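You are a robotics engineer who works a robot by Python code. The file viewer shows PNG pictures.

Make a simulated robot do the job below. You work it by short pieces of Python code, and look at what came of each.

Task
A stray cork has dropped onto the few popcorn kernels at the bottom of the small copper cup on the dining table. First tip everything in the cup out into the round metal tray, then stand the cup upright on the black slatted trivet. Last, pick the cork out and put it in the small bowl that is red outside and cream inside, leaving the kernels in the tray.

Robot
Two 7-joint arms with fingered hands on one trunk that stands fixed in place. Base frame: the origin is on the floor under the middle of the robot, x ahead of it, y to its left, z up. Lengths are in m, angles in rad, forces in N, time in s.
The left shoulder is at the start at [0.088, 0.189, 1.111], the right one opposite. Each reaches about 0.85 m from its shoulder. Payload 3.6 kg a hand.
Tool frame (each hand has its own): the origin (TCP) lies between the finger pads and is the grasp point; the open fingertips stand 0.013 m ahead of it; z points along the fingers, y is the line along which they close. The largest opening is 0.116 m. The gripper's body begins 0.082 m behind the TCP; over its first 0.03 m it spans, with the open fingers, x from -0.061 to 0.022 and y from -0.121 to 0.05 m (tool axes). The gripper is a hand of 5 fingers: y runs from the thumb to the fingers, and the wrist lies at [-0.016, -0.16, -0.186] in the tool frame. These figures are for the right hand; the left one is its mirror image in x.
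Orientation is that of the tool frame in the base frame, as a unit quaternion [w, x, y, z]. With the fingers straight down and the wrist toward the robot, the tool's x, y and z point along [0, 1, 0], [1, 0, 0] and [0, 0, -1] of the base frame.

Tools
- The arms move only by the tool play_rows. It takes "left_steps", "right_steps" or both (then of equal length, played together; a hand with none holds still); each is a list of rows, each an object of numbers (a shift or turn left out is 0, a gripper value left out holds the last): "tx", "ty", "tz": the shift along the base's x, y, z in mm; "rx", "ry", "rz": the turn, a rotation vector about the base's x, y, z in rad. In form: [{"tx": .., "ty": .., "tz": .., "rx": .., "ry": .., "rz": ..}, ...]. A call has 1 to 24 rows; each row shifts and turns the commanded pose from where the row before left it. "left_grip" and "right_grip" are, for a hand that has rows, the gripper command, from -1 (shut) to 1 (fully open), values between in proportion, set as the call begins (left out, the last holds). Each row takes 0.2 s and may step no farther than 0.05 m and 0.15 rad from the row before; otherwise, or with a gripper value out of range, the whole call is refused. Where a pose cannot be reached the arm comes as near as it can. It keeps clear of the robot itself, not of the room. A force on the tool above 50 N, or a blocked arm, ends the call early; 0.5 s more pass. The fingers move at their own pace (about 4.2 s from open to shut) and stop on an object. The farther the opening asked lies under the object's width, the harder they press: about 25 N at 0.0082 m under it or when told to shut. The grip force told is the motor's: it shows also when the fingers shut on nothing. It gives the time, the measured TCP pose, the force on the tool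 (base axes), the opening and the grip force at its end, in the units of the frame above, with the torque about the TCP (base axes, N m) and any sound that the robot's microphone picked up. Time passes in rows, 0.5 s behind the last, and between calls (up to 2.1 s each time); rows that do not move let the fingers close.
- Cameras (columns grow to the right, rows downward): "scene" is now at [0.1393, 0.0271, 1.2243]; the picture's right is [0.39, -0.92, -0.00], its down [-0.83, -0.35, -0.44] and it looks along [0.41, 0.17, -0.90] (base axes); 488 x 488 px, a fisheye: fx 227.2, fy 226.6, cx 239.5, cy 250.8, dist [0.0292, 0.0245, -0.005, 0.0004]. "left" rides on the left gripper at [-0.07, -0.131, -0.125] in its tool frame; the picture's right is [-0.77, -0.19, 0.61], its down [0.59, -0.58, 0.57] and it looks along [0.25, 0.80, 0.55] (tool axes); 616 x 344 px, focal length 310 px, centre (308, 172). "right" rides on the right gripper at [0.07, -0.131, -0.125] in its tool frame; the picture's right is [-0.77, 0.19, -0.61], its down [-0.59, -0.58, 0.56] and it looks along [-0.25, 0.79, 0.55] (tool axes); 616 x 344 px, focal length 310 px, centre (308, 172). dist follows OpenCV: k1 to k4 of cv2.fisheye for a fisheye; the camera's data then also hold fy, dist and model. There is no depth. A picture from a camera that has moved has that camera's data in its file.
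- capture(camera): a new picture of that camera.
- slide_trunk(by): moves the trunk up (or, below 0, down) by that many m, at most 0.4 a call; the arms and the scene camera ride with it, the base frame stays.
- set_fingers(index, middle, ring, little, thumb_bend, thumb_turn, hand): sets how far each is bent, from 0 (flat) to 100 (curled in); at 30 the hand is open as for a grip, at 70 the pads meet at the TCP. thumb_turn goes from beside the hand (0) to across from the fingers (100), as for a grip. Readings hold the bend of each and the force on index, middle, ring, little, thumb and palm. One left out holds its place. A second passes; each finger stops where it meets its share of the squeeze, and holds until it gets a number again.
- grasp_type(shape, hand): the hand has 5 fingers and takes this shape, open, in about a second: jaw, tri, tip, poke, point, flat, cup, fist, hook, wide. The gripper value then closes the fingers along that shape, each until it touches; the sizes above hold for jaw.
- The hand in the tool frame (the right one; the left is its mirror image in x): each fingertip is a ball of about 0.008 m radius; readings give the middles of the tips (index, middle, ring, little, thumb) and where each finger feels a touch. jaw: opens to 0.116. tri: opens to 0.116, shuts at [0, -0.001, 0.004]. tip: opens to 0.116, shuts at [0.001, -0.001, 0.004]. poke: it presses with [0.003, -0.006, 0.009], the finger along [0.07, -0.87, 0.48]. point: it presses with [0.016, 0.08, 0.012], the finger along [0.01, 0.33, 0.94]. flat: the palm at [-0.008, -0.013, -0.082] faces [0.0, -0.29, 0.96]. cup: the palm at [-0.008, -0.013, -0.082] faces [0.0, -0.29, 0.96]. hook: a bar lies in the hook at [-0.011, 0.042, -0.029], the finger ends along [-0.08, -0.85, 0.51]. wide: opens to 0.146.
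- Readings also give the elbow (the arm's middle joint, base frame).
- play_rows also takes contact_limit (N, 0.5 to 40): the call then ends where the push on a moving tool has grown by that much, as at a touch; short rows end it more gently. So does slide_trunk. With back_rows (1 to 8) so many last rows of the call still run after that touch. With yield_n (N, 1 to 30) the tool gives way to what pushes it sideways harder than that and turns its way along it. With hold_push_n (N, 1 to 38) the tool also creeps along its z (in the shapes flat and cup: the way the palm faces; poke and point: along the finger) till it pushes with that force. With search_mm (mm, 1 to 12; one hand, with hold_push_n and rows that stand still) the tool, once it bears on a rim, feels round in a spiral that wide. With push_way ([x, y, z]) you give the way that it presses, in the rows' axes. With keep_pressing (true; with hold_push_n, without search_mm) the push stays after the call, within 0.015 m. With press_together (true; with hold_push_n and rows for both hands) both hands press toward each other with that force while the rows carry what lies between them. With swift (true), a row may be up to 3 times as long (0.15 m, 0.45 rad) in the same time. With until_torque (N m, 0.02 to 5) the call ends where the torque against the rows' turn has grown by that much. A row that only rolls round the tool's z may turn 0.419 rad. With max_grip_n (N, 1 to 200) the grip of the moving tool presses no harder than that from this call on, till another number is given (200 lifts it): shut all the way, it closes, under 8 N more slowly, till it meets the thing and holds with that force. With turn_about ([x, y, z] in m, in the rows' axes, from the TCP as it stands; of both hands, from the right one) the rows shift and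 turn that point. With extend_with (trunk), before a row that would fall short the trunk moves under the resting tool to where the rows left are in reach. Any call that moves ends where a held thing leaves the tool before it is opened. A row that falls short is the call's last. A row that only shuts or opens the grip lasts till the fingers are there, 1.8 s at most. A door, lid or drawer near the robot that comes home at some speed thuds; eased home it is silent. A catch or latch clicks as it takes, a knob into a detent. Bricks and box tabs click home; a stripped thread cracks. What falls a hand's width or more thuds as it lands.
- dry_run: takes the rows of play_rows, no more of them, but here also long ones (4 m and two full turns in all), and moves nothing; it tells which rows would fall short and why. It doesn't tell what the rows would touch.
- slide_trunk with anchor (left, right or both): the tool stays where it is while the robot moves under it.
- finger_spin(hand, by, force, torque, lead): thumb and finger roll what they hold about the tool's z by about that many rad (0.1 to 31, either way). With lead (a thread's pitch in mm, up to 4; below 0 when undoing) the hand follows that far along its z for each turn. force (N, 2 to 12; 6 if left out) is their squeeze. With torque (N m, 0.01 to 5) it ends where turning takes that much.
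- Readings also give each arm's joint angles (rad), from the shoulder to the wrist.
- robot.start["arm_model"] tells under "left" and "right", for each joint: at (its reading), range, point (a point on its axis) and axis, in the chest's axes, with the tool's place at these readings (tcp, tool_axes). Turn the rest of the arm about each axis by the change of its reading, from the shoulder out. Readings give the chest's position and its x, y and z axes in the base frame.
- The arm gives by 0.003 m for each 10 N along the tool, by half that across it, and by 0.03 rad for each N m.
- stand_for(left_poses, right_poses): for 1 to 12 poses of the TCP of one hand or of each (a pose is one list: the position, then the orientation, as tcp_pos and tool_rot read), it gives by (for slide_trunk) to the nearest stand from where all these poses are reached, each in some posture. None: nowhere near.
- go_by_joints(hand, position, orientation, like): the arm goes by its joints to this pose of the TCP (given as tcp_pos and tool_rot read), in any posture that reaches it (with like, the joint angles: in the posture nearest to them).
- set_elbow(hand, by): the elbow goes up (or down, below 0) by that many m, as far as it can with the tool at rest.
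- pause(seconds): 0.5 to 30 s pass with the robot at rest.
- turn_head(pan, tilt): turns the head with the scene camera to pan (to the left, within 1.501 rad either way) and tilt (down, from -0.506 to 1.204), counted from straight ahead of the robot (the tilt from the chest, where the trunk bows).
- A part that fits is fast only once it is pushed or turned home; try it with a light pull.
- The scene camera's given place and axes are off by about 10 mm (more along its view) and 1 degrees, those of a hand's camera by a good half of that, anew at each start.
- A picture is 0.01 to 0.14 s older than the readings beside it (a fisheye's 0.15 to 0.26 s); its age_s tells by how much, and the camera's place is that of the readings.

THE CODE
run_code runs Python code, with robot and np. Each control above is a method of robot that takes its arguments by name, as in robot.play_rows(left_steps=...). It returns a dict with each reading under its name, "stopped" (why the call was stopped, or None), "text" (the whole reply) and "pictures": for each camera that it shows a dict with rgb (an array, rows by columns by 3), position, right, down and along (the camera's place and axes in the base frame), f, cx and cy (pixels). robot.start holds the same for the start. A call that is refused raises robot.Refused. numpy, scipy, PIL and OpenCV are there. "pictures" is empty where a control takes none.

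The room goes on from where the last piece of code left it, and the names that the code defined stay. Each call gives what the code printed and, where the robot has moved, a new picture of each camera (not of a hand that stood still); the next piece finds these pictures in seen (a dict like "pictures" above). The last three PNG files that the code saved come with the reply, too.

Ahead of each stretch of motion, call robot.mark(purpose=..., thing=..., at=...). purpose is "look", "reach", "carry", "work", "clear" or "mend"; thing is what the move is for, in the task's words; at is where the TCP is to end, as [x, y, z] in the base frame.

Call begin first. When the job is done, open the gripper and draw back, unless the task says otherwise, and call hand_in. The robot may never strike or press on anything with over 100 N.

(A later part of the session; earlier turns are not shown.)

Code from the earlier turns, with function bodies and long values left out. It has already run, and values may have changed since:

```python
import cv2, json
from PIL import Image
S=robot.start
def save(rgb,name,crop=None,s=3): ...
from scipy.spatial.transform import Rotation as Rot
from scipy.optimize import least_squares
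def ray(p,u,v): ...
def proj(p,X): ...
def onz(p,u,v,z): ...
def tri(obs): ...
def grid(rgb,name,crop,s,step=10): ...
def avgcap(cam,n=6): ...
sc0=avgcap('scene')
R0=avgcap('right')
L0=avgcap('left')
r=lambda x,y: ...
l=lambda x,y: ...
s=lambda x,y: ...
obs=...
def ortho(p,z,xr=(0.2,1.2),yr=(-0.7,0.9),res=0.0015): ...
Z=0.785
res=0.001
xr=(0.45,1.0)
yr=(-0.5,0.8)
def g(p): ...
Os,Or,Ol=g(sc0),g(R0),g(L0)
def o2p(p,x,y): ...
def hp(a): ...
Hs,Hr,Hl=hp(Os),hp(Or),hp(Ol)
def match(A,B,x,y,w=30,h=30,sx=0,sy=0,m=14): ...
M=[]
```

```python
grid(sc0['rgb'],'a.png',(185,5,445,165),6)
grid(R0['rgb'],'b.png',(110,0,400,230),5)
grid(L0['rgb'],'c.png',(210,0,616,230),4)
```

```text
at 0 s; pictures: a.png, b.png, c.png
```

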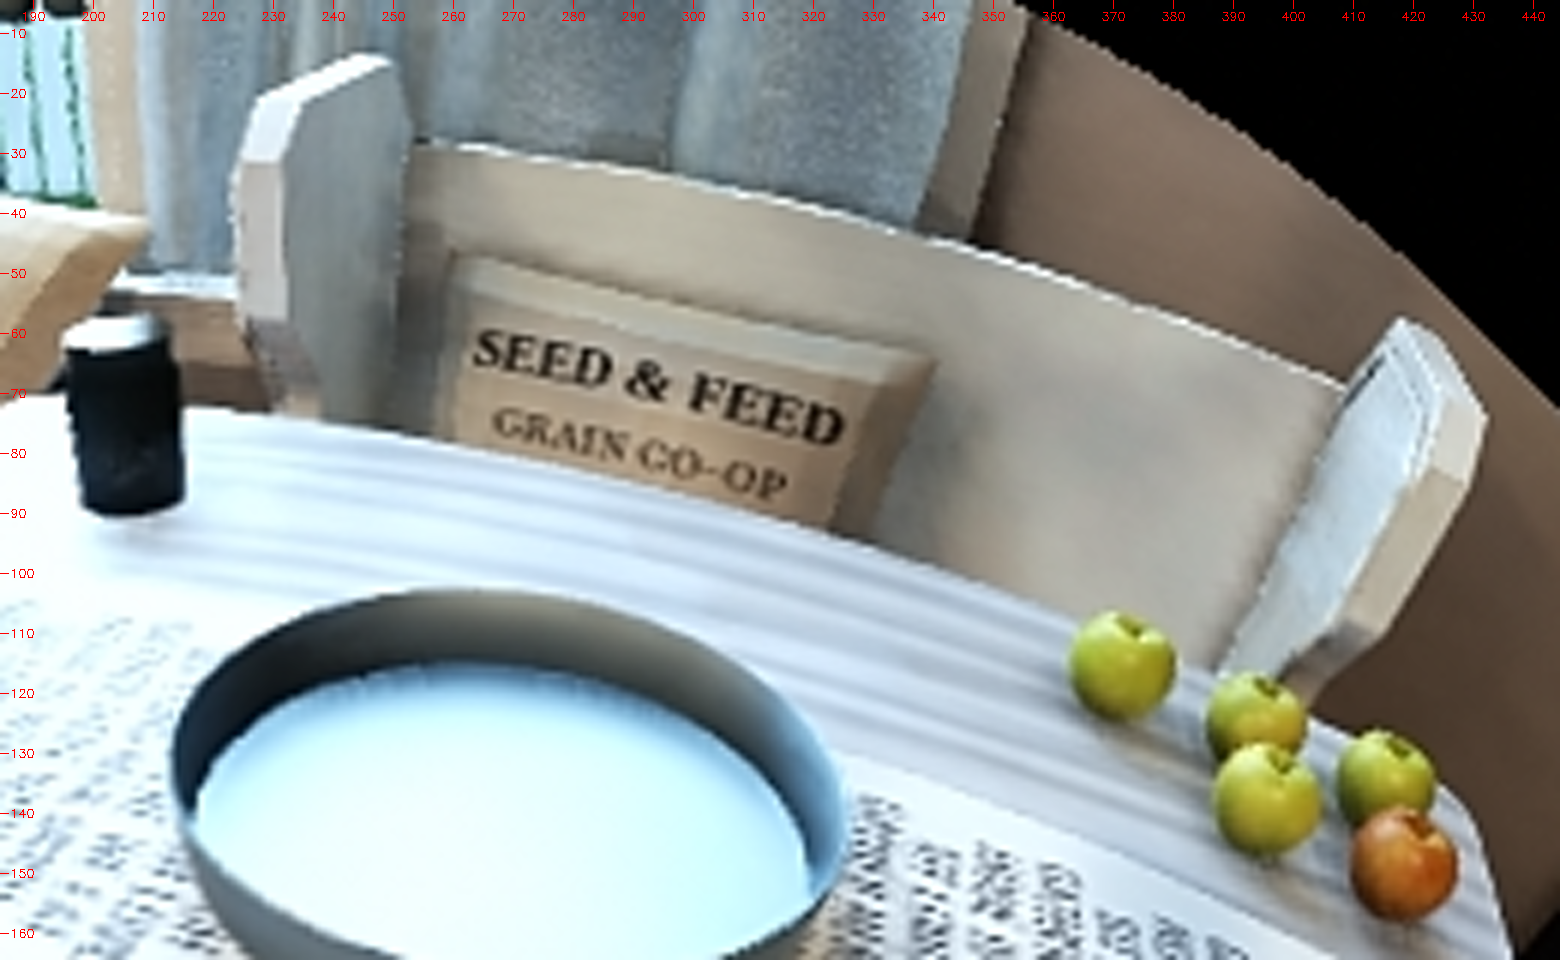

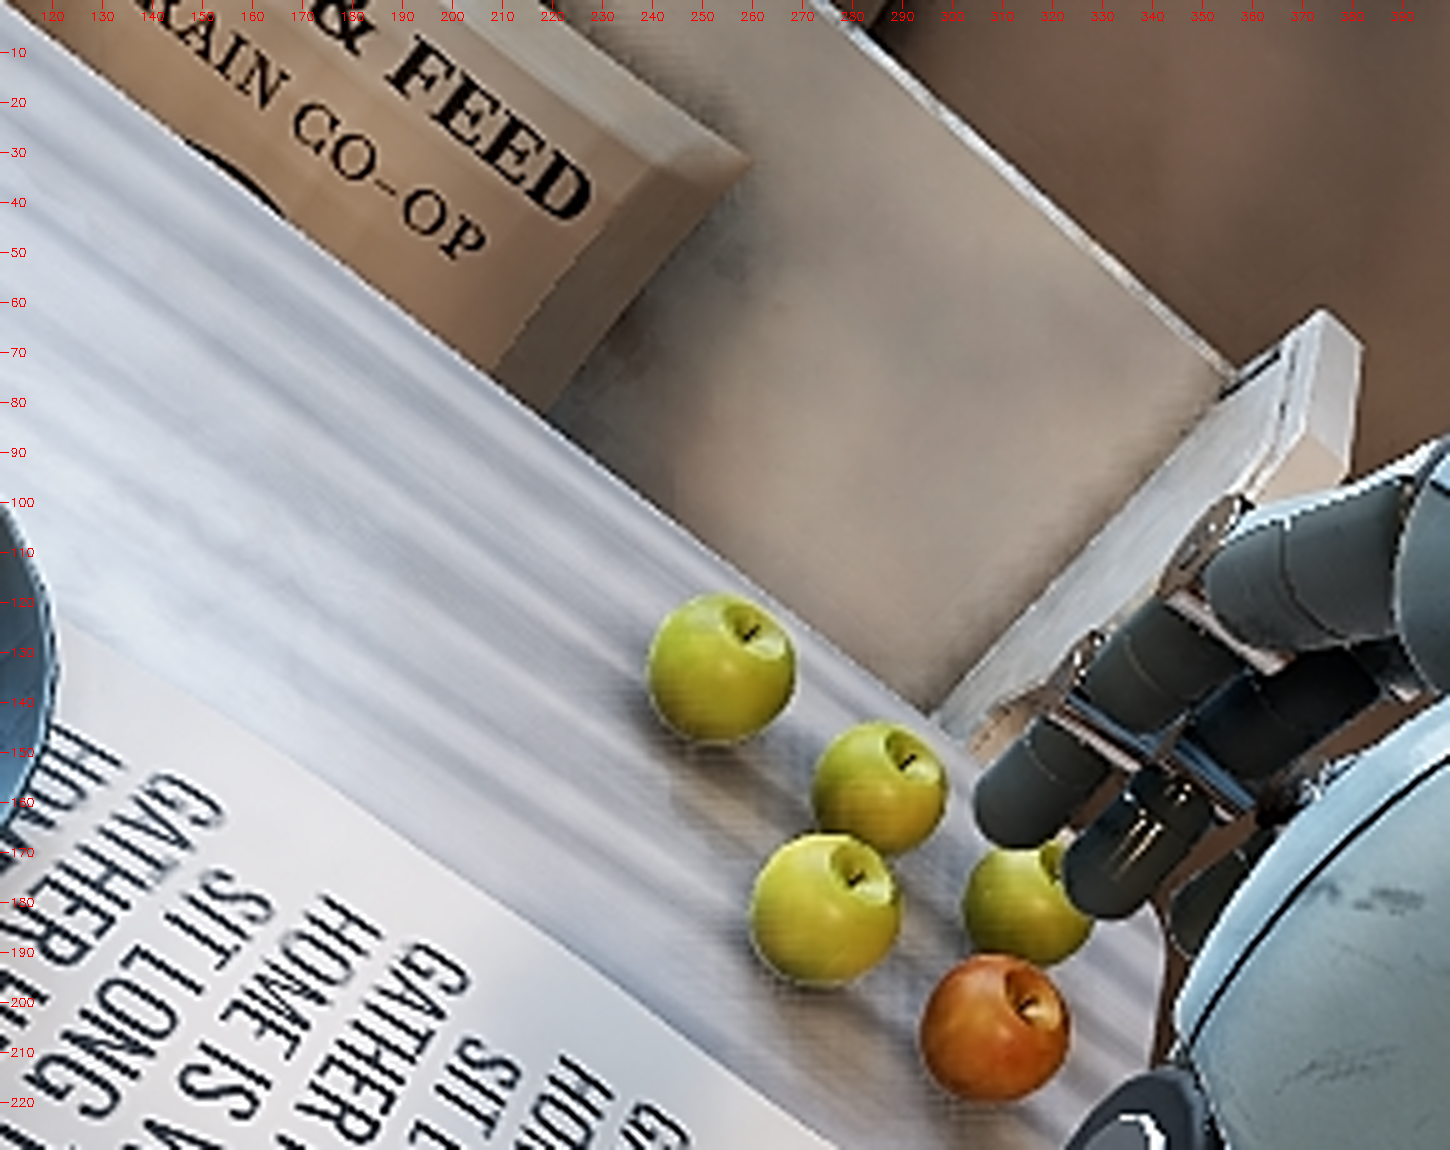

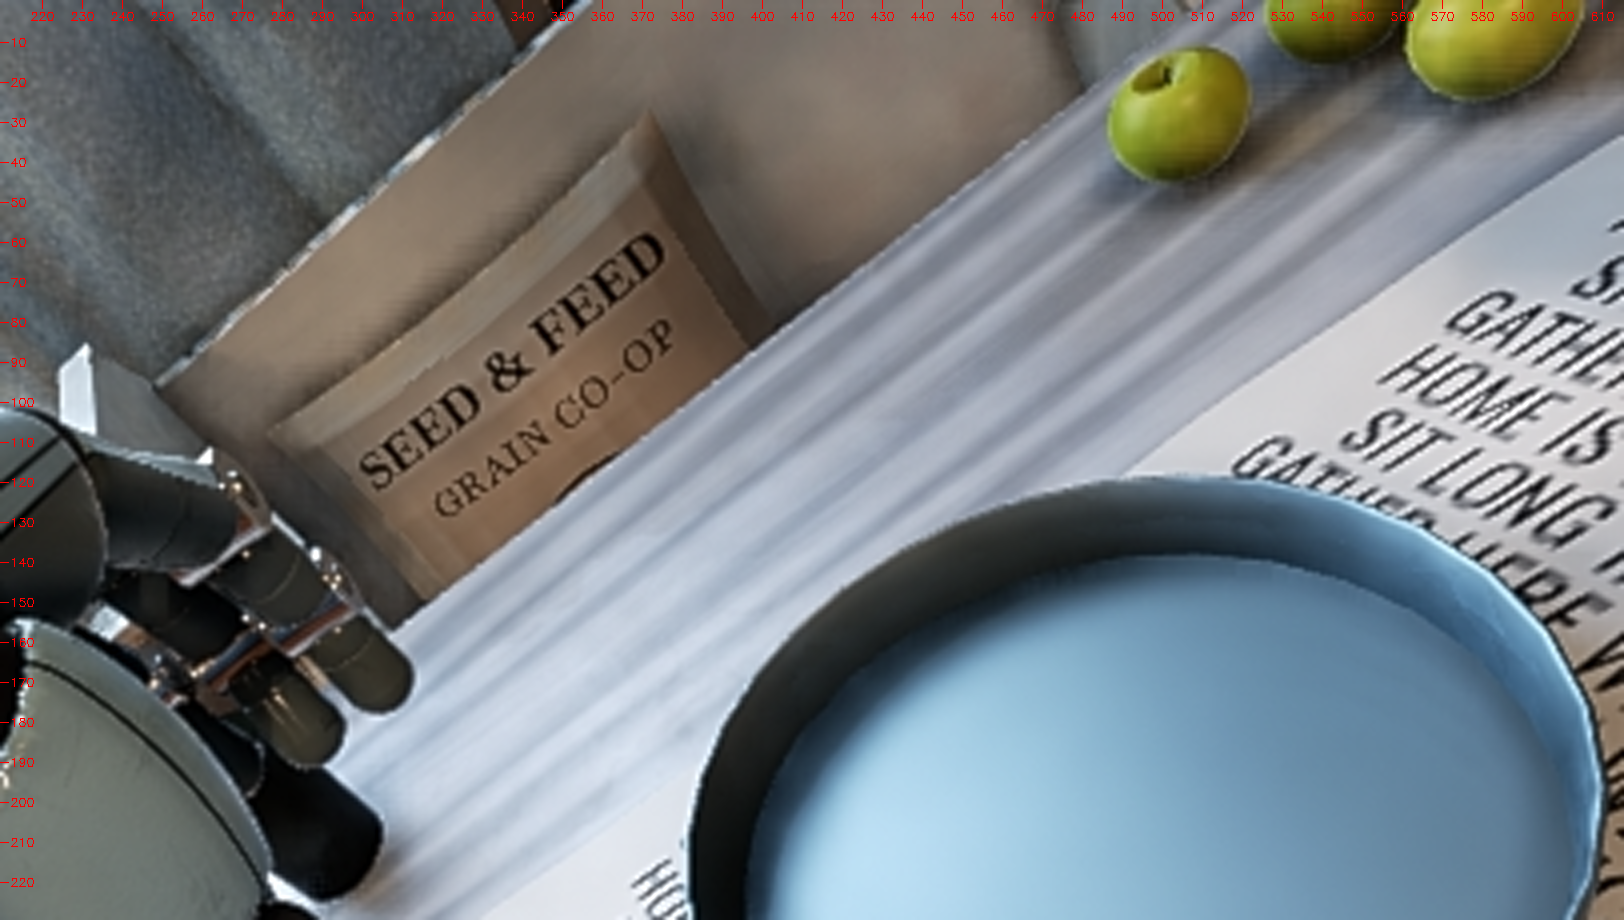

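```python
def q2R(q): return Rot.from_quat([q[1],q[2],q[3],q[0]]).as_matrix()
def R2q(R):
    q=Rot.from_matrix(R).as_quat();return [q[3],q[0],q[1],q[2]]
s=lambda x,y:np.array([185+x/6-.5,5+y/6-.5])
r=lambda x,y:np.array([110+x/5,y/5])
l=lambda x,y:np.array([210+x/4,y/4])
F=[{'S':s(825,425),'R':r(561,192),'L':l(640,258)},
{'S':s(485,348),'L':l(376,471)},
{'S':s(647,381),'L':l(510,372)},
{'S':s(937,359),'R':r(752,158),'L':l(650,108)},
{'S':s(711,469),'R':r(388,190),'L':l(611,383)},
{'S':s(1402,318),'R':r(1321,309)},
{'S':s(1122,666),'R':r(722,668),'L':l(1179,114)},
{'S':s(1268,799),'R':r(826,910)},
{'S':s(1404,864),'R':r(994,1028)},
]
views={'S':('scene',sc0),'R':('right',R0),'L':('left',L0)}
def corr(p,d):
    Rc=np.c_[p['right'],p['down'],p['along']];R2=Rc@Rot.from_rotvec(d[3:6]).as_matrix()
    q=dict(p);q['position']=p['position']+Rc@d[:3];q['right'],q['down'],q['along']=R2.T
    return q
def tipw(rd,h): return np.array(rd[h+'_tcp_pos'])+np.array(rd[h+'_fingertips'])@q2R(rd[h+'_tool_rot']).T
K=[('R',tipw(S,'right')[0],r(1022,800),2),('R',tipw(S,'right')[1],r(1110,872),2),('L',tipw(S,'left')[0],l(376,676),2),('L',tipw(S,'left')[1],l(307,731),2)]
for v,X,uv,_ in K: print(proj(views[v][1],X),uv)
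def BA():
    cams=['scene','right','left']
    X0=[onz(views[list(m)[0]][1],*m[list(m)[0]],0.77) for m in M]+[tri([(views[k][1],*uv) for k,uv in m.items()])[0] for m in F]
    x0=np.r_[np.zeros(18),0.77,np.ravel(X0)]
    sig=np.r_[[.006,.006,.012],[.011]*3,([.0035,.0035,.007]+[.007]*3)*2]
    def f(x):
        C={k:corr(p,x[6*cams.index(c):6*cams.index(c)+6]) for k,(c,p) in views.items()}
        P=x[19:].reshape(-1,3);rr=[x[:18]/sig]
        for i,m in enumerate(M+F):
            for k,uv in m.items(): rr.append((proj(C[k],P[i])[0]-uv)/0.5)
            if i<len(M): rr.append([(P[i,2]-x[18])/0.0015])
        for v,X,uv,sg in K: rr.append((proj(C[v],X)[0]-uv)/sg)
        return np.concatenate(rr)
    o=least_squares(f,x0,loss='soft_l1',f_scale=2,x_scale=0.01)
    cov=np.linalg.inv(o.jac.T@o.jac)
    print('cost',o.cost,len(o.fun),'z',o.x[18],np.sqrt(cov[18,18]));print(o.x[:18].reshape(3,6));print(np.sqrt(np.diag(cov))[:18].reshape(3,6))
    return {c:o.x[6*i:6*i+6] for i,c in enumerate(cams)},o
D,o=BA()
```

```text
[[313.9449 170.0209]] [314.4 160. ]
[[331.4368 184.2326]] [332.  174.4]
[[303.5627 164.1879]] [304. 169.]
[[285.2136 177.8391]] [286.75 182.75]
cost 11.79622461766717 185 z 0.7638799302495081 0.008498715830158519
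[[ 0.0016 -0.      0.0192 -0.0113  0.0081  0.0056]
 [ 0.0002  0.0066  0.0027 -0.0022 -0.0022  0.0068]
 [-0.001  -0.0033 -0.0085  0.0012  0.0026 -0.0023]]
[[0.0029 0.0029 0.0046 0.0043 0.0036 0.0037]
 [0.0016 0.0015 0.0055 0.0043 0.0053 0.0046]
 [0.0016 0.0015 0.0052 0.0043 0.005  0.0036]]
at 0 s; pictures: none, as the robot has not moved
```

```python
grid(sc0['rgb'],'a.png',(295,212,355,272),18,5)
grid(sc0['rgb'],'b.png',(340,230,425,320),12,5)
grid(sc0['rgb'],'c.png',(118,150,198,220),12,5)
```

```text
at 0 s; pictures: a.png, b.png, c.png
```

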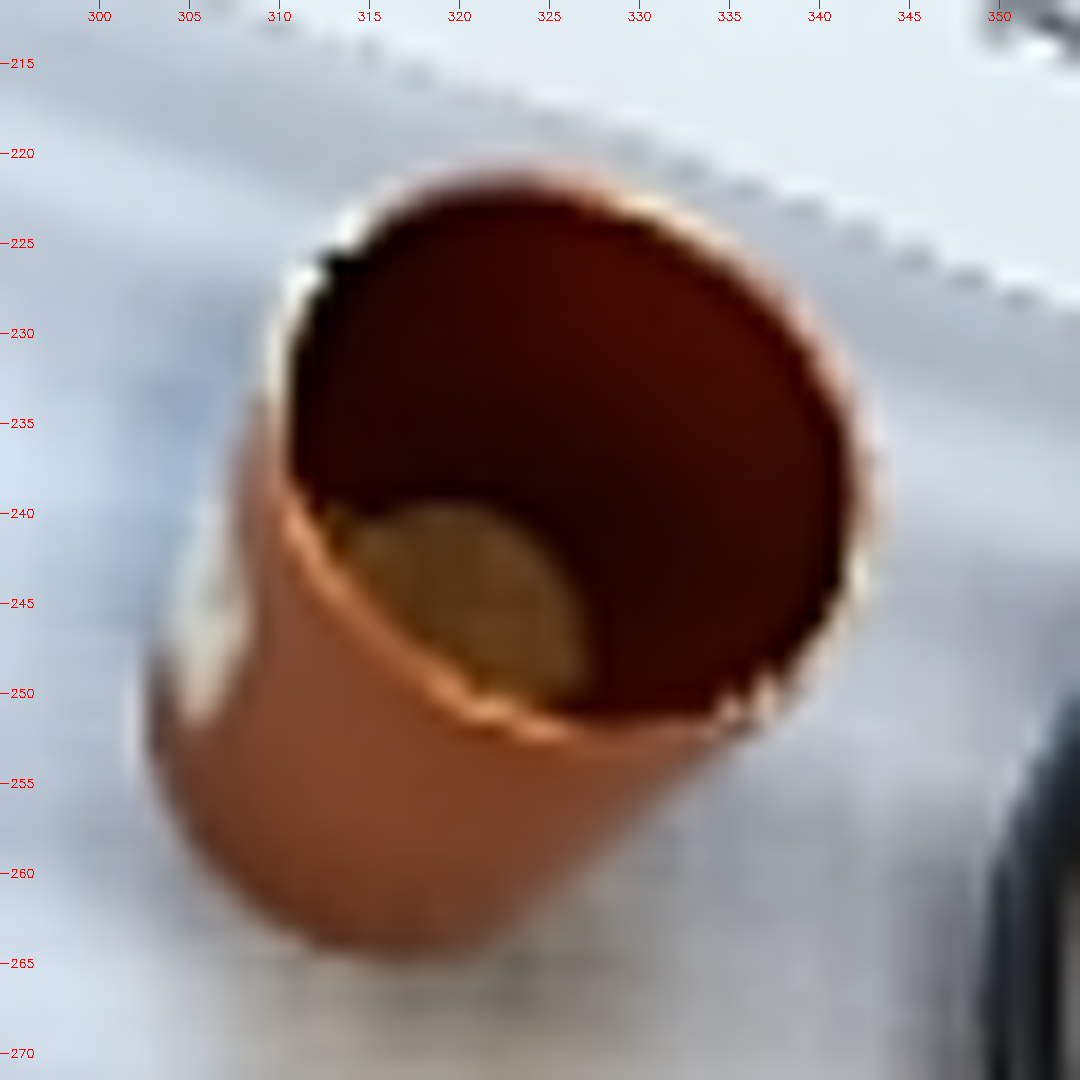

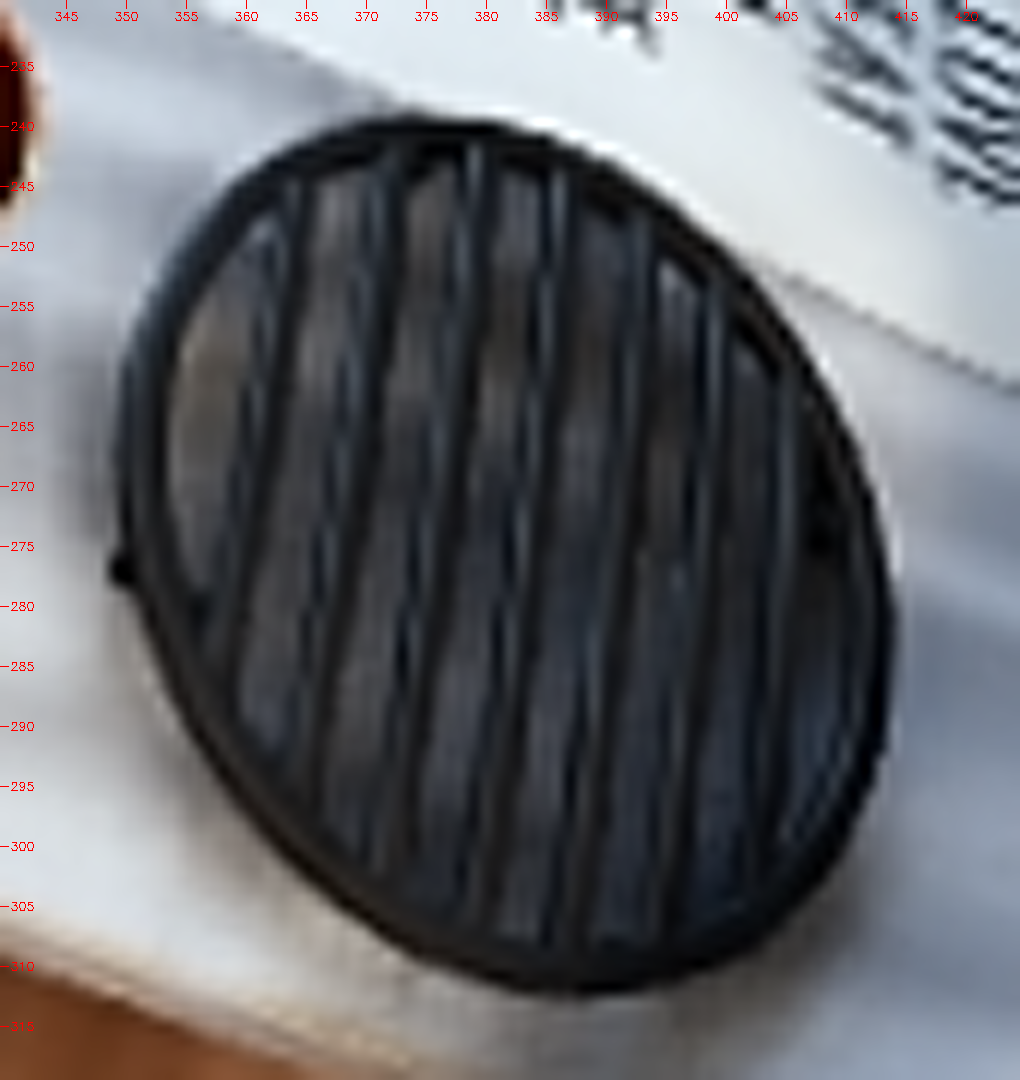

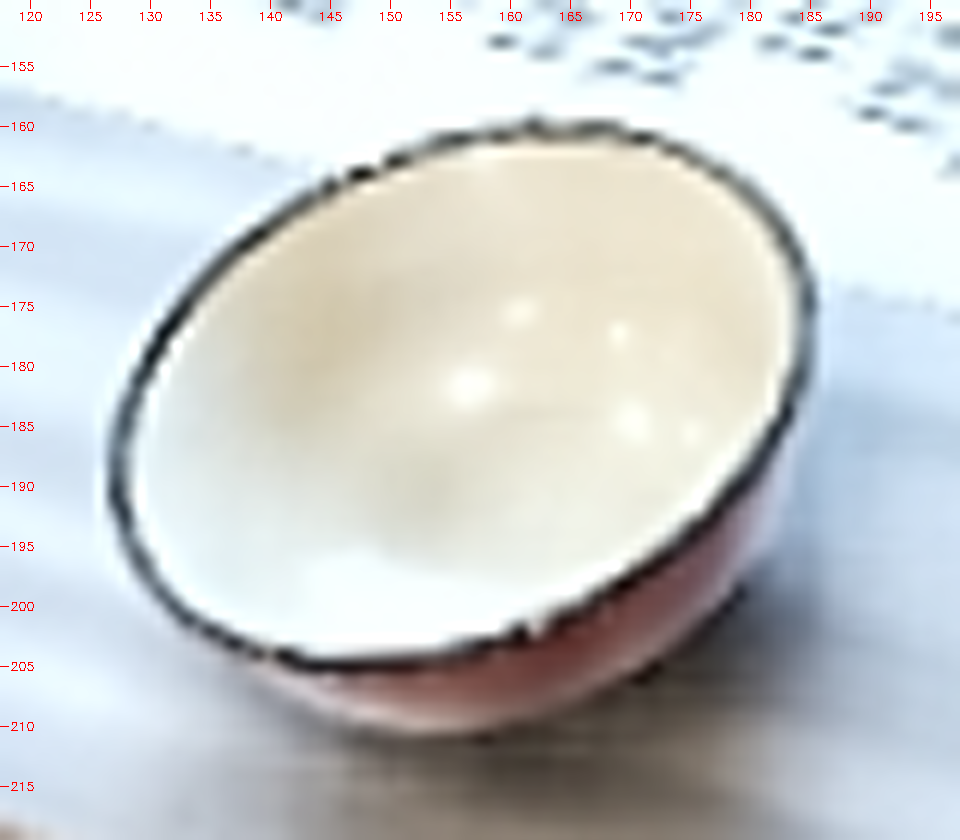

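```python
ZT=0.764
SC=corr(sc0,D['scene']);RC=corr(R0,D['right']);LC=corr(L0,D['left'])
def px(pts,c,s,off=-.5): return [(c[0]+x/s+off,c[1]+y/s+off) for x,y in pts]
cuprim=px([(520,172),(640,203),(740,262),(820,360),(865,480),(852,585),(765,700),(660,732),(540,732),(450,690),(330,580),(285,490),(275,370),(300,285),(352,225),(430,186)],(295,212),18)
cupbot=px([(143,720),(160,800),(210,875),(290,938),(390,965),(470,950)],(295,212),18)
triv=px([(440,116),(600,155),(750,275),(850,430),(897,620),(870,800),(760,945),(590,995),(420,960),(270,845),(160,670),(114,470),(150,290),(270,160)],(340,230),12)
bowl=px([(540,128),(680,148),(780,225),(808,320),(770,450),(660,560),(520,632),(360,664),(220,635),(140,565),(116,470),(165,335),(260,235),(400,158)],(118,150),12)
def circ(p,pts,z):
    P=np.array([onz(p,*u,z) for u in pts])[:,:2]
    o=least_squares(lambda x:np.linalg.norm(P-x[:2],axis=1)-x[2],np.r_[P.mean(0),.05]);return o.x,np.std(o.fun)
def cres(p,pts,c,r,z): return np.linalg.norm(np.array([onz(p,*u,z) for u in pts])[:,:2]-c,axis=1)-r
o=least_squares(lambda x:np.r_[cres(SC,cuprim,x[:2],x[2],x[3]),cres(SC,cupbot,x[:2],x[4],ZT+.002)],[.4,-.05,.035,.85,.03]);print('cup',o.x,np.std(o.fun))
for z in (.83,.84,.85,.86): print(z,circ(SC,cuprim,z))
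print('triv',circ(SC,triv,ZT+.015))
for z in (.81,.82,.83): print('bowl',z,circ(SC,bowl,z))
trS=px([(400,108),(250,130),(130,200),(82,290),(120,385),(250,468),(420,503),(600,487),(720,425),(757,330),(700,220),(560,135)],(200,85),6)
trL=px([(1250,297),(1100,335),(1000,420),(955,540),(990,650),(1080,715),(1220,741),(1380,705),(1490,610),(1526,500),(1480,390),(1380,318)],(0,0),2.5,0)
trR=px([(0,76),(130,122),(240,205),(302,320),(280,410),(200,480),(100,522),(0,547)],(0,0),2.5,0)
flL=px([(1250,347),(1150,365),(1050,430),(993,540),(1010,635),(1380,368),(1470,440)],(0,0),2.5,0)
flR=px([(0,148),(130,185),(230,265),(268,360)],(0,0),2.5,0)
flS=px([(400,182),(250,200),(140,275),(560,208),(680,300),(718,390)],(200,85),6)
o=least_squares(lambda x:np.r_[cres(SC,trS,x[:2],x[2],x[3]),cres(LC,trL,x[:2],x[2],x[3]),cres(RC,trR,x[:2],x[2],x[3]),cres(SC,flS,x[:2],x[4],x[5]),cres(LC,flL,x[:2],x[4],x[5]),cres(RC,flR,x[:2],x[4],x[5])],[.7,.15,.15,.82,.15,.77]);print('tray',o.x,np.std(o.fun))
print('table edge',[onz(SC,*u,ZT) for u in [(62,193),(200,250),(330,302),(440,341)]])
print('cork',[ (z,circ(SC,px([(350,520),(440,497),(520,525),(570,590),(587,670)],(295,212),18),z)) for z in (.79,.80,.81,.82)])
```

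```text
cup [ 0.4034 -0.0485  0.0346  0.8415  0.0292] 0.0003090146711823989
0.83 (array([ 0.4114, -0.0509,  0.0357]), np.float64(0.0003489080808670155))
0.84 (array([ 0.4044, -0.0488,  0.0348]), np.float64(0.0003396545262264105))
0.85 (array([ 0.3975, -0.0466,  0.0338]), np.float64(0.0003304009715858191))
0.86 (array([ 0.3905, -0.0445,  0.0329]), np.float64(0.00032114741694521407))
triv (array([ 0.4105, -0.2188,  0.0904]), np.float64(0.0008385920111317664))
bowl 0.81 (array([0.4211, 0.3657, 0.0753]), np.float64(0.0003616050041097515))
bowl 0.82 (array([0.4142, 0.3572, 0.0734]), np.float64(0.0003524977822159392))
bowl 0.83 (array([0.4073, 0.3487, 0.0715]), np.float64(0.0003433905603221087))
tray [0.7271 0.1682 0.1705 0.8122 0.1569 0.7721] 0.0033875496887626837
table edge [array([0.3146, 0.7067, 0.764 ]), array([0.3125, 0.1887, 0.764 ]), array([ 0.3077, -0.11  ,  0.764 ]), array([ 0.3082, -0.4241,  0.764 ])]
cork [(0.79, (array([ 0.4086, -0.0499,  0.0177]), np.float64(0.00023561825476251593))), (0.8, (array([ 0.4023, -0.048 ,  0.0172]), np.float64(0.00022996865535356326))), (0.81, (array([ 0.3961, -0.0461,  0.0168]), np.float64(0.00022431905594457949))), (0.82, (array([ 0.3898, -0.0442,  0.0164]), np.float64(0.0002186694565356046)))]
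at 0 s; pictures: none, as the robot has not moved
```

```python
def side(psi,th,roll=0):
    psi,th=np.radians([psi,th])
    z=np.array([np.cos(psi)*np.cos(th),np.sin(psi)*np.cos(th),-np.sin(th)]);y=np.array([np.sin(psi),-np.cos(psi),0]);x=np.cross(y,z)
    return np.c_[x,y,z]@Rot.from_rotvec([0,0,np.radians(roll)]).as_matrix()
def row(p0,R0_,p1,R1):
    d=(np.array(p1)-p0)*1000;w=Rot.from_matrix(R1@R0_.T).as_rotvec()
    return dict(tx=float(d[0]),ty=float(d[1]),tz=float(d[2]),rx=float(w[0]),ry=float(w[1]),rz=float(w[2]))
def rows(poses): return [row(*a,*b) for a,b in zip(poses[:-1],poses[1:])]
def pose(rd,h): return np.array(rd[h+'_tcp_pos']),q2R(rd[h+'_tool_rot'])
AM=S['arm_model']
def fk(h,q,rd):
    m=AM[h];R=np.eye(3);t=np.zeros(3);pts=[]
    for i in range(7):
        p=np.array(m['point'][i]);a=np.array(m['axis'][i]);a=a/np.linalg.norm(a)
        pts.append(R@p+t)
        Ri=Rot.from_rotvec(a*(q[i]-m['at'][i])).as_matrix()
        t=R@(p-Ri@p)+t;R=R@Ri
    C=np.array(rd['chest axes']).T;c=np.array(rd['chest position'])
    return c+C@(R@np.array(m['tcp'])+t),C@R@np.array(m['tool_axes']).T,c+np.array(pts)@C.T
def ik(h,p,R,q0,rd,w=0.003):
    rg=np.array(AM[h]['range'])
    def f(q):
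        a,b,_=fk(h,q,rd);return np.r_[a-p,0.3*Rot.from_matrix(b@R.T).as_rotvec(),w*(q-q0)]
    o=least_squares(f,np.clip(q0,rg[:,0]+1e-3,rg[:,1]-1e-3),bounds=(rg[:,0],rg[:,1]));return o.x,np.linalg.norm(o.fun[:6])
def interp(a,b,n):
    w=Rot.from_matrix(b[1]@a[1].T).as_rotvec()
    return [(a[0]+(b[0]-a[0])*t,Rot.from_rotvec(w*t).as_matrix()@a[1]) for t in np.linspace(0,1,n+1)[1:]]
print(fk('right',S['right_joint angles'],S)[:2])
CUP=np.array([0.4034,-0.0485,0.821])
P0=pose(S,'right')
for psi in (60,75,90,105):
    G=(CUP,side(psi,25));q=np.array(S['right_joint angles'])
    for p in interp(P0,G,10): q,e=ik('right',*p,q,S)
    print(psi,q,e,fk('right',q,S)[2][[3,5]].ravel())
    print(robot.dry_run(right_steps=rows([P0,(CUP-0.09*G[1][:,2]+[0,0,.04],G[1]),G]))['text'])
```

```text
(array([ 0.5673, -0.1861,  1.1328]), array([[-0.0007,  1.    , -0.0014],
       [ 1.    ,  0.0006, -0.0008],
       [-0.0009, -0.0014, -1.    ]]))
60 [-0.6367 -0.3424 -0.3187  2.4314  0.3348 -0.5678  0.4895] 2.8394574272659343e-05 [-0.1076 -0.069   0.8716  0.1769 -0.1207  0.885 ]
right hand would fall short: row 1, 2 (row 1: joint 4 at its end (1 is at the shoulder); short by 0.2 m and 0.768 rad; another posture of the arm reaches the last pose; with extend_with the robot looks for a place from which the rows are in reach)
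right fingertips at the last pose, as now bent (base frame): [[0.465, -0.074, 0.828], [0.461, -0.081, 0.811], [0.455, -0.092, 0.796], [0.442, -0.113, 0.79], [0.347, -0.012, 0.82]]
75 [-0.4297 -0.1268 -0.1189  2.43    0.6447 -0.7928  0.4637] 3.1929658578271994e-05 [-0.079  -0.1454  0.8291  0.2033 -0.1768  0.885 ]
right hand would fall short: row 1, 2 (row 1: joint 4 at its end (1 is at the shoulder); short by 0.163 m and 0.611 rad; another posture of the arm reaches the last pose; with extend_with the robot looks for a place from which the rows are in reach)
right fingertips at the last pose, as now bent (base frame): [[0.469, -0.057, 0.828], [0.467, -0.065, 0.811], [0.464, -0.077, 0.796], [0.458, -0.101, 0.79], [0.34, -0.028, 0.82]]
90 [-0.2241  0.4596 -0.1847  2.3504  0.8501 -0.6232  0.7604] 3.3071862921484894e-05 [-0.0229 -0.3259  0.8341  0.2433 -0.2242  0.885 ]
every row is in reach
right fingertips at the last pose, as now bent (base frame): [[0.47, -0.04, 0.828], [0.47, -0.048, 0.811], [0.47, -0.06, 0.796], [0.47, -0.085, 0.79], [0.337, -0.045, 0.82]]
105 [-0.0891  0.2111  0.092   2.2053  1.2547 -1.1217  0.2874] 2.218774991500452e-05 [ 0.017  -0.2613  0.8017  0.2942 -0.2597  0.885 ]
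every row is in reach
right fingertips at the last pose, as now bent (base frame): [[0.465, -0.023, 0.828], [0.467, -0.031, 0.811], [0.47, -0.043, 0.796], [0.477, -0.067, 0.79], [0.338, -0.062, 0.82]]
at 0 s; pictures: scene
```

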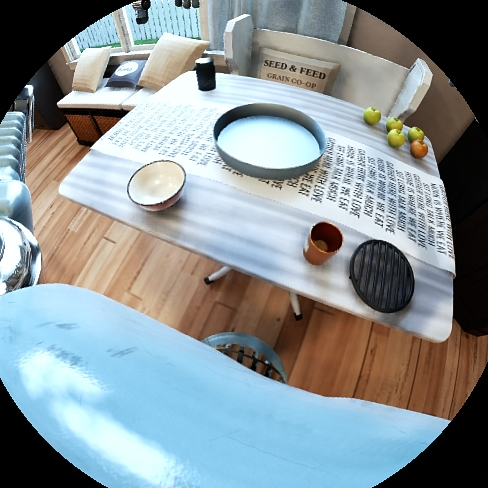

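```python
TH=25
TRAY=np.array([0.727,0.168]);TR=0.17;TZ=0.817;TF=0.772
def handpts(w=0.07,left=False):
    P=[]
    def seg(a,b,r,n=5):
        for t in np.linspace(0,1,n): P.append(np.r_[np.array(a)*(1-t)+np.array(b)*t,r])
    for x,z in [(0.009,.005),(-.01,.004),(-.028,0),(-.046,-.02)]:
        tip=(x,w/2+.008,z);pip=(x,0.055+w*.17,-0.04);seg(tip,pip,.009);seg(pip,(x,0.025,-0.08),.013);seg((x,0.025,-0.085),(x*.8,-0.06,-0.11),.018)
    seg((0,-w/2-.008,.004),(0,-0.05-w*.2,-0.04),.011);seg((0,-0.05-w*.2,-0.04),(0,-0.055,-0.09),.02)
    seg((-.016,-0.085,-0.118),(-.016,-.16,-.186),.042)
    seg((.02,-.131,-.14),(.07,-.131,-.125),.028,3)
    P=np.array(P)
    if left:P[:,0]*=-1
    return P
def clear_tray(p,R,P):
    W=p+P[:,:3]@R.T;r=np.linalg.norm(W[:,:2]-TRAY,axis=1)
    dw=np.hypot(np.maximum(np.abs(r-TR+.004)-.005,0),np.maximum(W[:,2]-TZ,0))-P[:,3];df=W[:,2]-TF-P[:,3]
    return dw.min(),df.min()
def cuppts(up=0.021,H=0.078):
    R=side(90,TH);P=[]
    for a in np.linspace(0,2*np.pi,24,endpoint=False):
        for t in (0,.5,1):
            r=.035-.006*t;P.append(np.r_[R.T@np.array([r*np.cos(a),r*np.sin(a),up-H*t]),0])
    return np.array(P)
def pourpose(lip,beta,tau,phi,up=0.021):
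    R0_=side(beta+phi,TH);b=np.radians(beta);d=np.array([np.cos(b),np.sin(b),0])
    Rt=Rot.from_rotvec(np.cross([0,0,1],d)*np.radians(tau)).as_matrix()
    return np.array(lip)-Rt@(d*0.035+[0,0,up]),Rt@R0_
G=(CUP,side(97,TH));PRE=(CUP-0.07*G[1][:,2]+[0,0,.05],G[1])
HP=handpts();CP=cuppts()
for phi,beta in [(0,130),(0,150),(10,140),(10,160),(20,170)]:
    lip=np.array([0.73,0.125])
    seq=[G,(CUP+[0.02,0,.11],G[1]),pourpose([0.68,0.10,0.95],beta-35,10,phi),pourpose([*lip,0.88],beta-22,55,phi),pourpose([*lip,0.815],beta-10,90,phi),pourpose([*lip,0.802],beta-4,110,phi),pourpose([*lip,0.805],beta,135,phi)]
    print('----',phi,beta)
    q=np.array([-0.2,0.46,-0.1,2.3,1.0,-0.75,0.6])
    for a,b in zip(seq[:-1],seq[1:]):
        for p in interp(a,b,4): q,e=ik('right',*p,q,S)
        print(q,round(e,4),np.round(clear_tray(*b,HP),3),np.round(clear_tray(*b,CP),3),fk('right',q,S)[2][3])
    print(robot.dry_run(right_steps=rows([P0,PRE]+seq))['text'].split('\n')[0])
```

```text
---- 0 130
[ 0.0622  0.4989  0.0278  2.4915  1.0019 -1.021   0.9739] 0.0 [0.184 0.117] [0.182 0.102] [ 0.0718 -0.3422  0.8277]
[ 0.8793  0.2875 -0.2267  1.5613  0.7167 -0.9757  0.9062] 0.0 [0.085 0.128] [0.066 0.102] [ 0.3106 -0.2332  0.8959]
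[ 1.313   0.2498 -0.5428  1.053   0.5848 -1.0744  0.5102] 0.0 [0.081 0.11 ] [0.052 0.068] [ 0.3815 -0.1756  1.0036]
[ 1.3753  0.1478 -0.8549  0.9639  0.296  -1.0528  0.3616] 0.0 [0.068 0.061] [0.04  0.043] [ 0.3785 -0.1343  1.008 ]
[ 1.3762  0.0956 -1.0424  0.9714  0.0725 -1.0735  0.3487] 0.0 [0.037 0.051] [0.053 0.03 ] [ 0.3718 -0.1171  1.0003]
[ 1.3761 -0.001  -1.2814  0.9004 -0.2235 -1.1468  0.3717] 0.0 [-0.004  0.022] [0.085 0.033] [ 0.3581 -0.0886  0.9892]
every row is in reach
---- 0 150
[ 0.0622  0.4989  0.0278  2.4915  1.0019 -1.021   0.9739] 0.0 [0.184 0.117] [0.182 0.102] [ 0.0718 -0.3422  0.8277]
[ 1.08    0.3223 -0.1757  1.1099  1.2794 -1.047   0.282 ] 0.0001 [0.09  0.128] [0.067 0.102] [ 0.3524 -0.2277  0.9494]
[ 1.4483  0.2199 -0.4591  0.6541  1.0319 -0.9643 -0.1806] 0.0 [0.086 0.11 ] [0.053 0.068] [ 0.3926 -0.1552  1.044 ]
[ 1.3209  0.2174 -0.7453  0.973   0.5977 -0.8527 -0.1642] 0.0 [0.065 0.061] [0.043 0.043] [ 0.3789 -0.1617  0.9992]
[ 1.2325  0.2253 -0.877   1.1486  0.2354 -0.8137 -0.105 ] 0.0 [0.04  0.051] [0.057 0.03 ] [ 0.3667 -0.1707  0.971 ]
[ 1.1184  0.1985 -1.0019  1.2455 -0.3252 -0.7981 -0.0019] 0.0 [0.011 0.022] [0.089 0.033] [ 0.3454 -0.1718  0.9351]
every row is in reach
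---- 10 140
[ 0.0622  0.4989  0.0278  2.4915  1.0019 -1.021   0.9739] 0.0 [0.184 0.117] [0.182 0.102] [ 0.0718 -0.3422  0.8277]
[ 1.0714  0.3339 -0.1835  1.1443  1.2644 -1.071   0.3356] 0.0001 [0.088 0.127] [0.066 0.102] [ 0.351  -0.2317  0.9481]
[ 1.577   0.1705 -0.4897  0.4532  1.0111 -1.038  -0.1119] 0.0001 [0.081 0.104] [0.052 0.068] [ 0.3952 -0.1275  1.0796]
[ 1.4985  0.1076 -0.8311  0.7146  0.6061 -1.0033 -0.0281] 0.0 [0.07  0.053] [0.041 0.043] [ 0.3844 -0.111   1.0429]
[ 1.4439  0.0973 -1.0314  0.8906  0.3057 -1.0368  0.0793] 0.0 [0.056 0.044] [0.054 0.03 ] [ 0.3779 -0.1113  1.0206]
[ 1.4052  0.0373 -1.2793  0.9496 -0.0855 -1.1325  0.2122] 0.0 [0.007 0.037] [0.086 0.033] [ 0.3655 -0.0968  0.9993]
every row is in reach
---- 10 160
[ 0.0622  0.4989  0.0278  2.4915  1.0019 -1.021   0.9739] 0.0 [0.184 0.117] [0.182 0.102] [ 0.0718 -0.3422  0.8277]
[ 1.5158  0.2683 -0.0957  0.1972  1.5311 -1.3108 -0.4007] 0.0144 [0.097 0.127] [0.069 0.102] [ 0.3999 -0.1719  1.0747]
[ 1.6833  0.1654 -0.7093  0.191   1.5343 -1.0387 -0.6547] 0.035 [0.088 0.104] [0.054 0.068] [ 0.3944 -0.1118  1.1076]
[ 1.5913  0.2192 -1.1462  0.6451  1.2627 -0.7671 -0.5068] 0.0001 [0.068 0.053] [0.046 0.043] [ 0.395  -0.1323  1.0716]
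[ 1.5105  0.323  -1.2907  1.0534  0.6787 -0.7143 -0.1073] 0.0 [0.059 0.044] [0.06 0.03] [ 0.3955 -0.1708  1.0509]
[ 1.367   0.3173 -1.3468  1.269  -0.054  -0.8425  0.1486] 0.0 [0.019 0.037] [0.087 0.033] [ 0.3824 -0.1832  1.0051]
right hand would fall short: row 4, 5, 6 (row 4: the arm is stretched; short by 0.014 m and 0.035 rad; another posture of the arm reaches the last pose; with extend_with the robot looks for a place from which the rows are in reach)
---- 20 170
[ 0.0622  0.4989  0.0278  2.4915  1.0019 -1.021   0.9739] 0.0 [0.184 0.117] [0.182 0.102] [ 0.0718 -0.3422  0.8277]
[ 1.55    0.2754 -0.2608  0.1897  1.6612 -1.4794 -0.5007] 0.0793 [0.109 0.125] [0.071 0.102] [ 0.4008 -0.1664  1.084 ]
[ 1.7631  0.1888 -1.3846  0.1943  2.1989 -1.1299 -0.8387] 0.0818 [0.088 0.098] [0.056 0.068] [ 0.3935 -0.1069  1.1159]
[ 1.7621  0.0307 -1.6399  0.1944  2.0634 -0.8329 -1.0444] 0.0137 [0.072 0.046] [0.049 0.043] [ 0.3776 -0.0641  1.0942]
[ 1.9245  0.22   -2.096   0.9136  1.5005 -0.3631 -0.2042] 0.0001 [0.073 0.038] [0.064 0.03 ] [ 0.3931 -0.1097  1.1513]
[ 1.752   0.3077 -1.901   1.2682  0.2003 -0.7716  0.5202] 0.0 [0.029 0.043] [0.084 0.033] [ 0.4011 -0.1482  1.1093]
right hand would fall short: row 4, 5, 6, 7 (row 4: the arm is stretched; short by 0.063 m and 0.192 rad; another posture of the arm reaches the last pose; with extend_with the robot looks for a place from which the rows are in reach)
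at 0 s; pictures: scene
```

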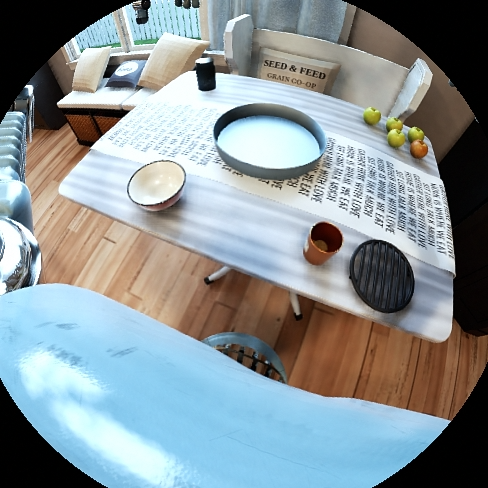

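```python
def ease(n,k=0.3):
    t=(np.arange(n)+.5)/n;v=np.minimum(1,np.minimum(t,1-t)/k);v=np.sin(v*np.pi/2);return np.cumsum(v)/v.sum()
def bez(pts,t):
    pts=[np.array(p,float) for p in pts]
    while len(pts)>1: pts=[a*(1-t)+b*t for a,b in zip(pts[:-1],pts[1:])]
    return pts[0]
def path(a,b,n,via=(),k=0.3):
    w=Rot.from_matrix(b[1]@a[1].T).as_rotvec()
    return [a]+[(bez([a[0],*via,b[0]],t),Rot.from_rotvec(w*t).as_matrix()@a[1]) for t in ease(n,k)]
def lim(rs): return max(np.linalg.norm([r['tx'],r['ty'],r['tz']]) for r in rs),max(np.linalg.norm([r['rx'],r['ry'],r['rz']]) for r in rs),len(rs)
def show(rd,h):
    print('stopped',rd['stopped'],'t',rd['t'])
    for k,v in rd.items():
        if k.startswith(h) or k.startswith('chest p'): print(' ',k,v)
PRE=(CUP-0.085*G[1][:,2]+[0,0,.015],G[1])
rs=rows(path(P0,PRE,12));print(lim(rs))
t=robot.dry_run(right_steps=rs)['text'];print(t)
if t.startswith('every'):
    robot.mark(purpose='reach',thing='small copper cup',at=CUP.tolist())
    rd1=robot.play_rows(right_steps=rs,right_grip=1);show(rd1,'right');print(PRE[0],R2q(PRE[1]))
```

```text
(np.float64(32.754671676149385), np.float64(0.12101923527466904), 12)
every row is in reach
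right fingertips at the last pose, as now bent (base frame): [[0.478, -0.109, 0.879], [0.479, -0.117, 0.862], [0.48, -0.129, 0.848], [0.483, -0.154, 0.842], [0.346, -0.13, 0.871]]
stopped None t 2.9
  right_tcp_pos [0.4129, -0.1237, 0.8735]
  right_tool_rot [-0.402, 0.559, 0.631, 0.358]
  right_wrist_force [-0.1, 0.2, -0.2]
  right_wrist_torque [0.02, 0.0, -0.01]
  right_gripper_width 0.1157
  right_finger_force 0.1
  right_shape jaw
  right_bend [30.0, 30.0, 30.0, 30.0, 30.0, 98.0]
  right_finger forces [0.1, 0.1, 0.0, 0.0, 0.1, 0.0]
  right_fingertips [[0.009, 0.0659, 0.0047], [-0.0098, 0.0659, 0.0052], [-0.0284, 0.0661, 0.0007], [-0.0445, 0.0661, -0.0196], [0.0004, -0.0675, 0.0041]]
  right_joint angles [-0.155, 0.536, 0.194, 2.313, 1.395, -0.908, 0.52]
  right_elbow [0.0034, -0.3579, 0.8408]
  right joints allow a turn about the tool's z of [3.316, -2.443]
  chest position [0.0479, -0.0003, 1.1059]
[ 0.4128 -0.125   0.8719] [np.float64(-0.40241361544904397), np.float64(0.5588480804892749), np.float64(0.6316628482060683), np.float64(0.3560254923890693)]
at 3 s; pictures: scene, right
```

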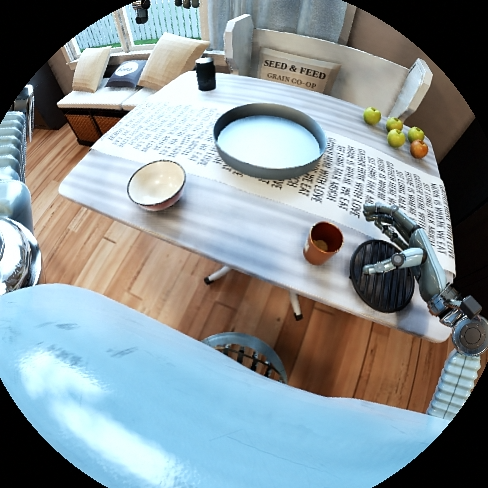

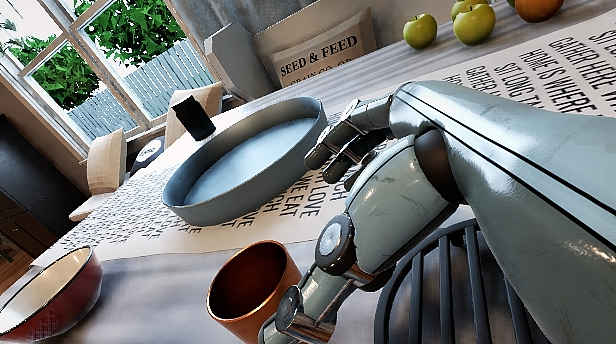

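```python
sc1=avgcap('scene');R1=avgcap('right')
rd1b=robot.capture(camera='right');print({k:v for k,v in rd1b.items() if k.startswith('right_t')},rd1b.keys())
def overlay(p,name,crop,s,circles=(),pts=()):
    im=grid(p['rgb'],name,crop,s,10)
    off=.5 if p.get('model')=='fisheye' else 0
    for c,r,z in circles:
        a=np.linspace(0,2*np.pi,60);uv=(proj(p,np.c_[c[0]+r*np.cos(a),c[1]+r*np.sin(a),np.full(60,z)])+off-crop[:2])*s
        for u in uv: 
            if np.all(np.abs(u)<1e4): cv2.circle(im,(int(u[0]),int(u[1])),2,(0,255,0),-1)
    for X in pts:
        u=(proj(p,X)[0]+off-crop[:2])*s;cv2.circle(im,(int(u[0]),int(u[1])),3,(255,0,255),-1)
    Image.fromarray(im).save(name)
cs=[(CUP[:2],.0346,.8415),(CUP[:2],.029,ZT),(TRAY,TR,.8122),((.4105,-.2188),.09,.779),((.4142,.3572),.0734,.82)]
overlay(corr(R1,D['right']),'a.png',(140,80,420,344),5,cs,tipw(rd1,'right'))
overlay(corr(sc1,D['scene']),'b.png',(295,190,445,320),9,cs,tipw(rd1,'right'))
overlay(corr(R1,D['right']),'c.png',(0,0,616,344),2.5,cs,tipw(rd1,'right'))
```

```text
{} dict_keys(['stopped', 'text', 'taken', 'pictures'])
at 3 s; pictures: a.png, b.png, c.png
```

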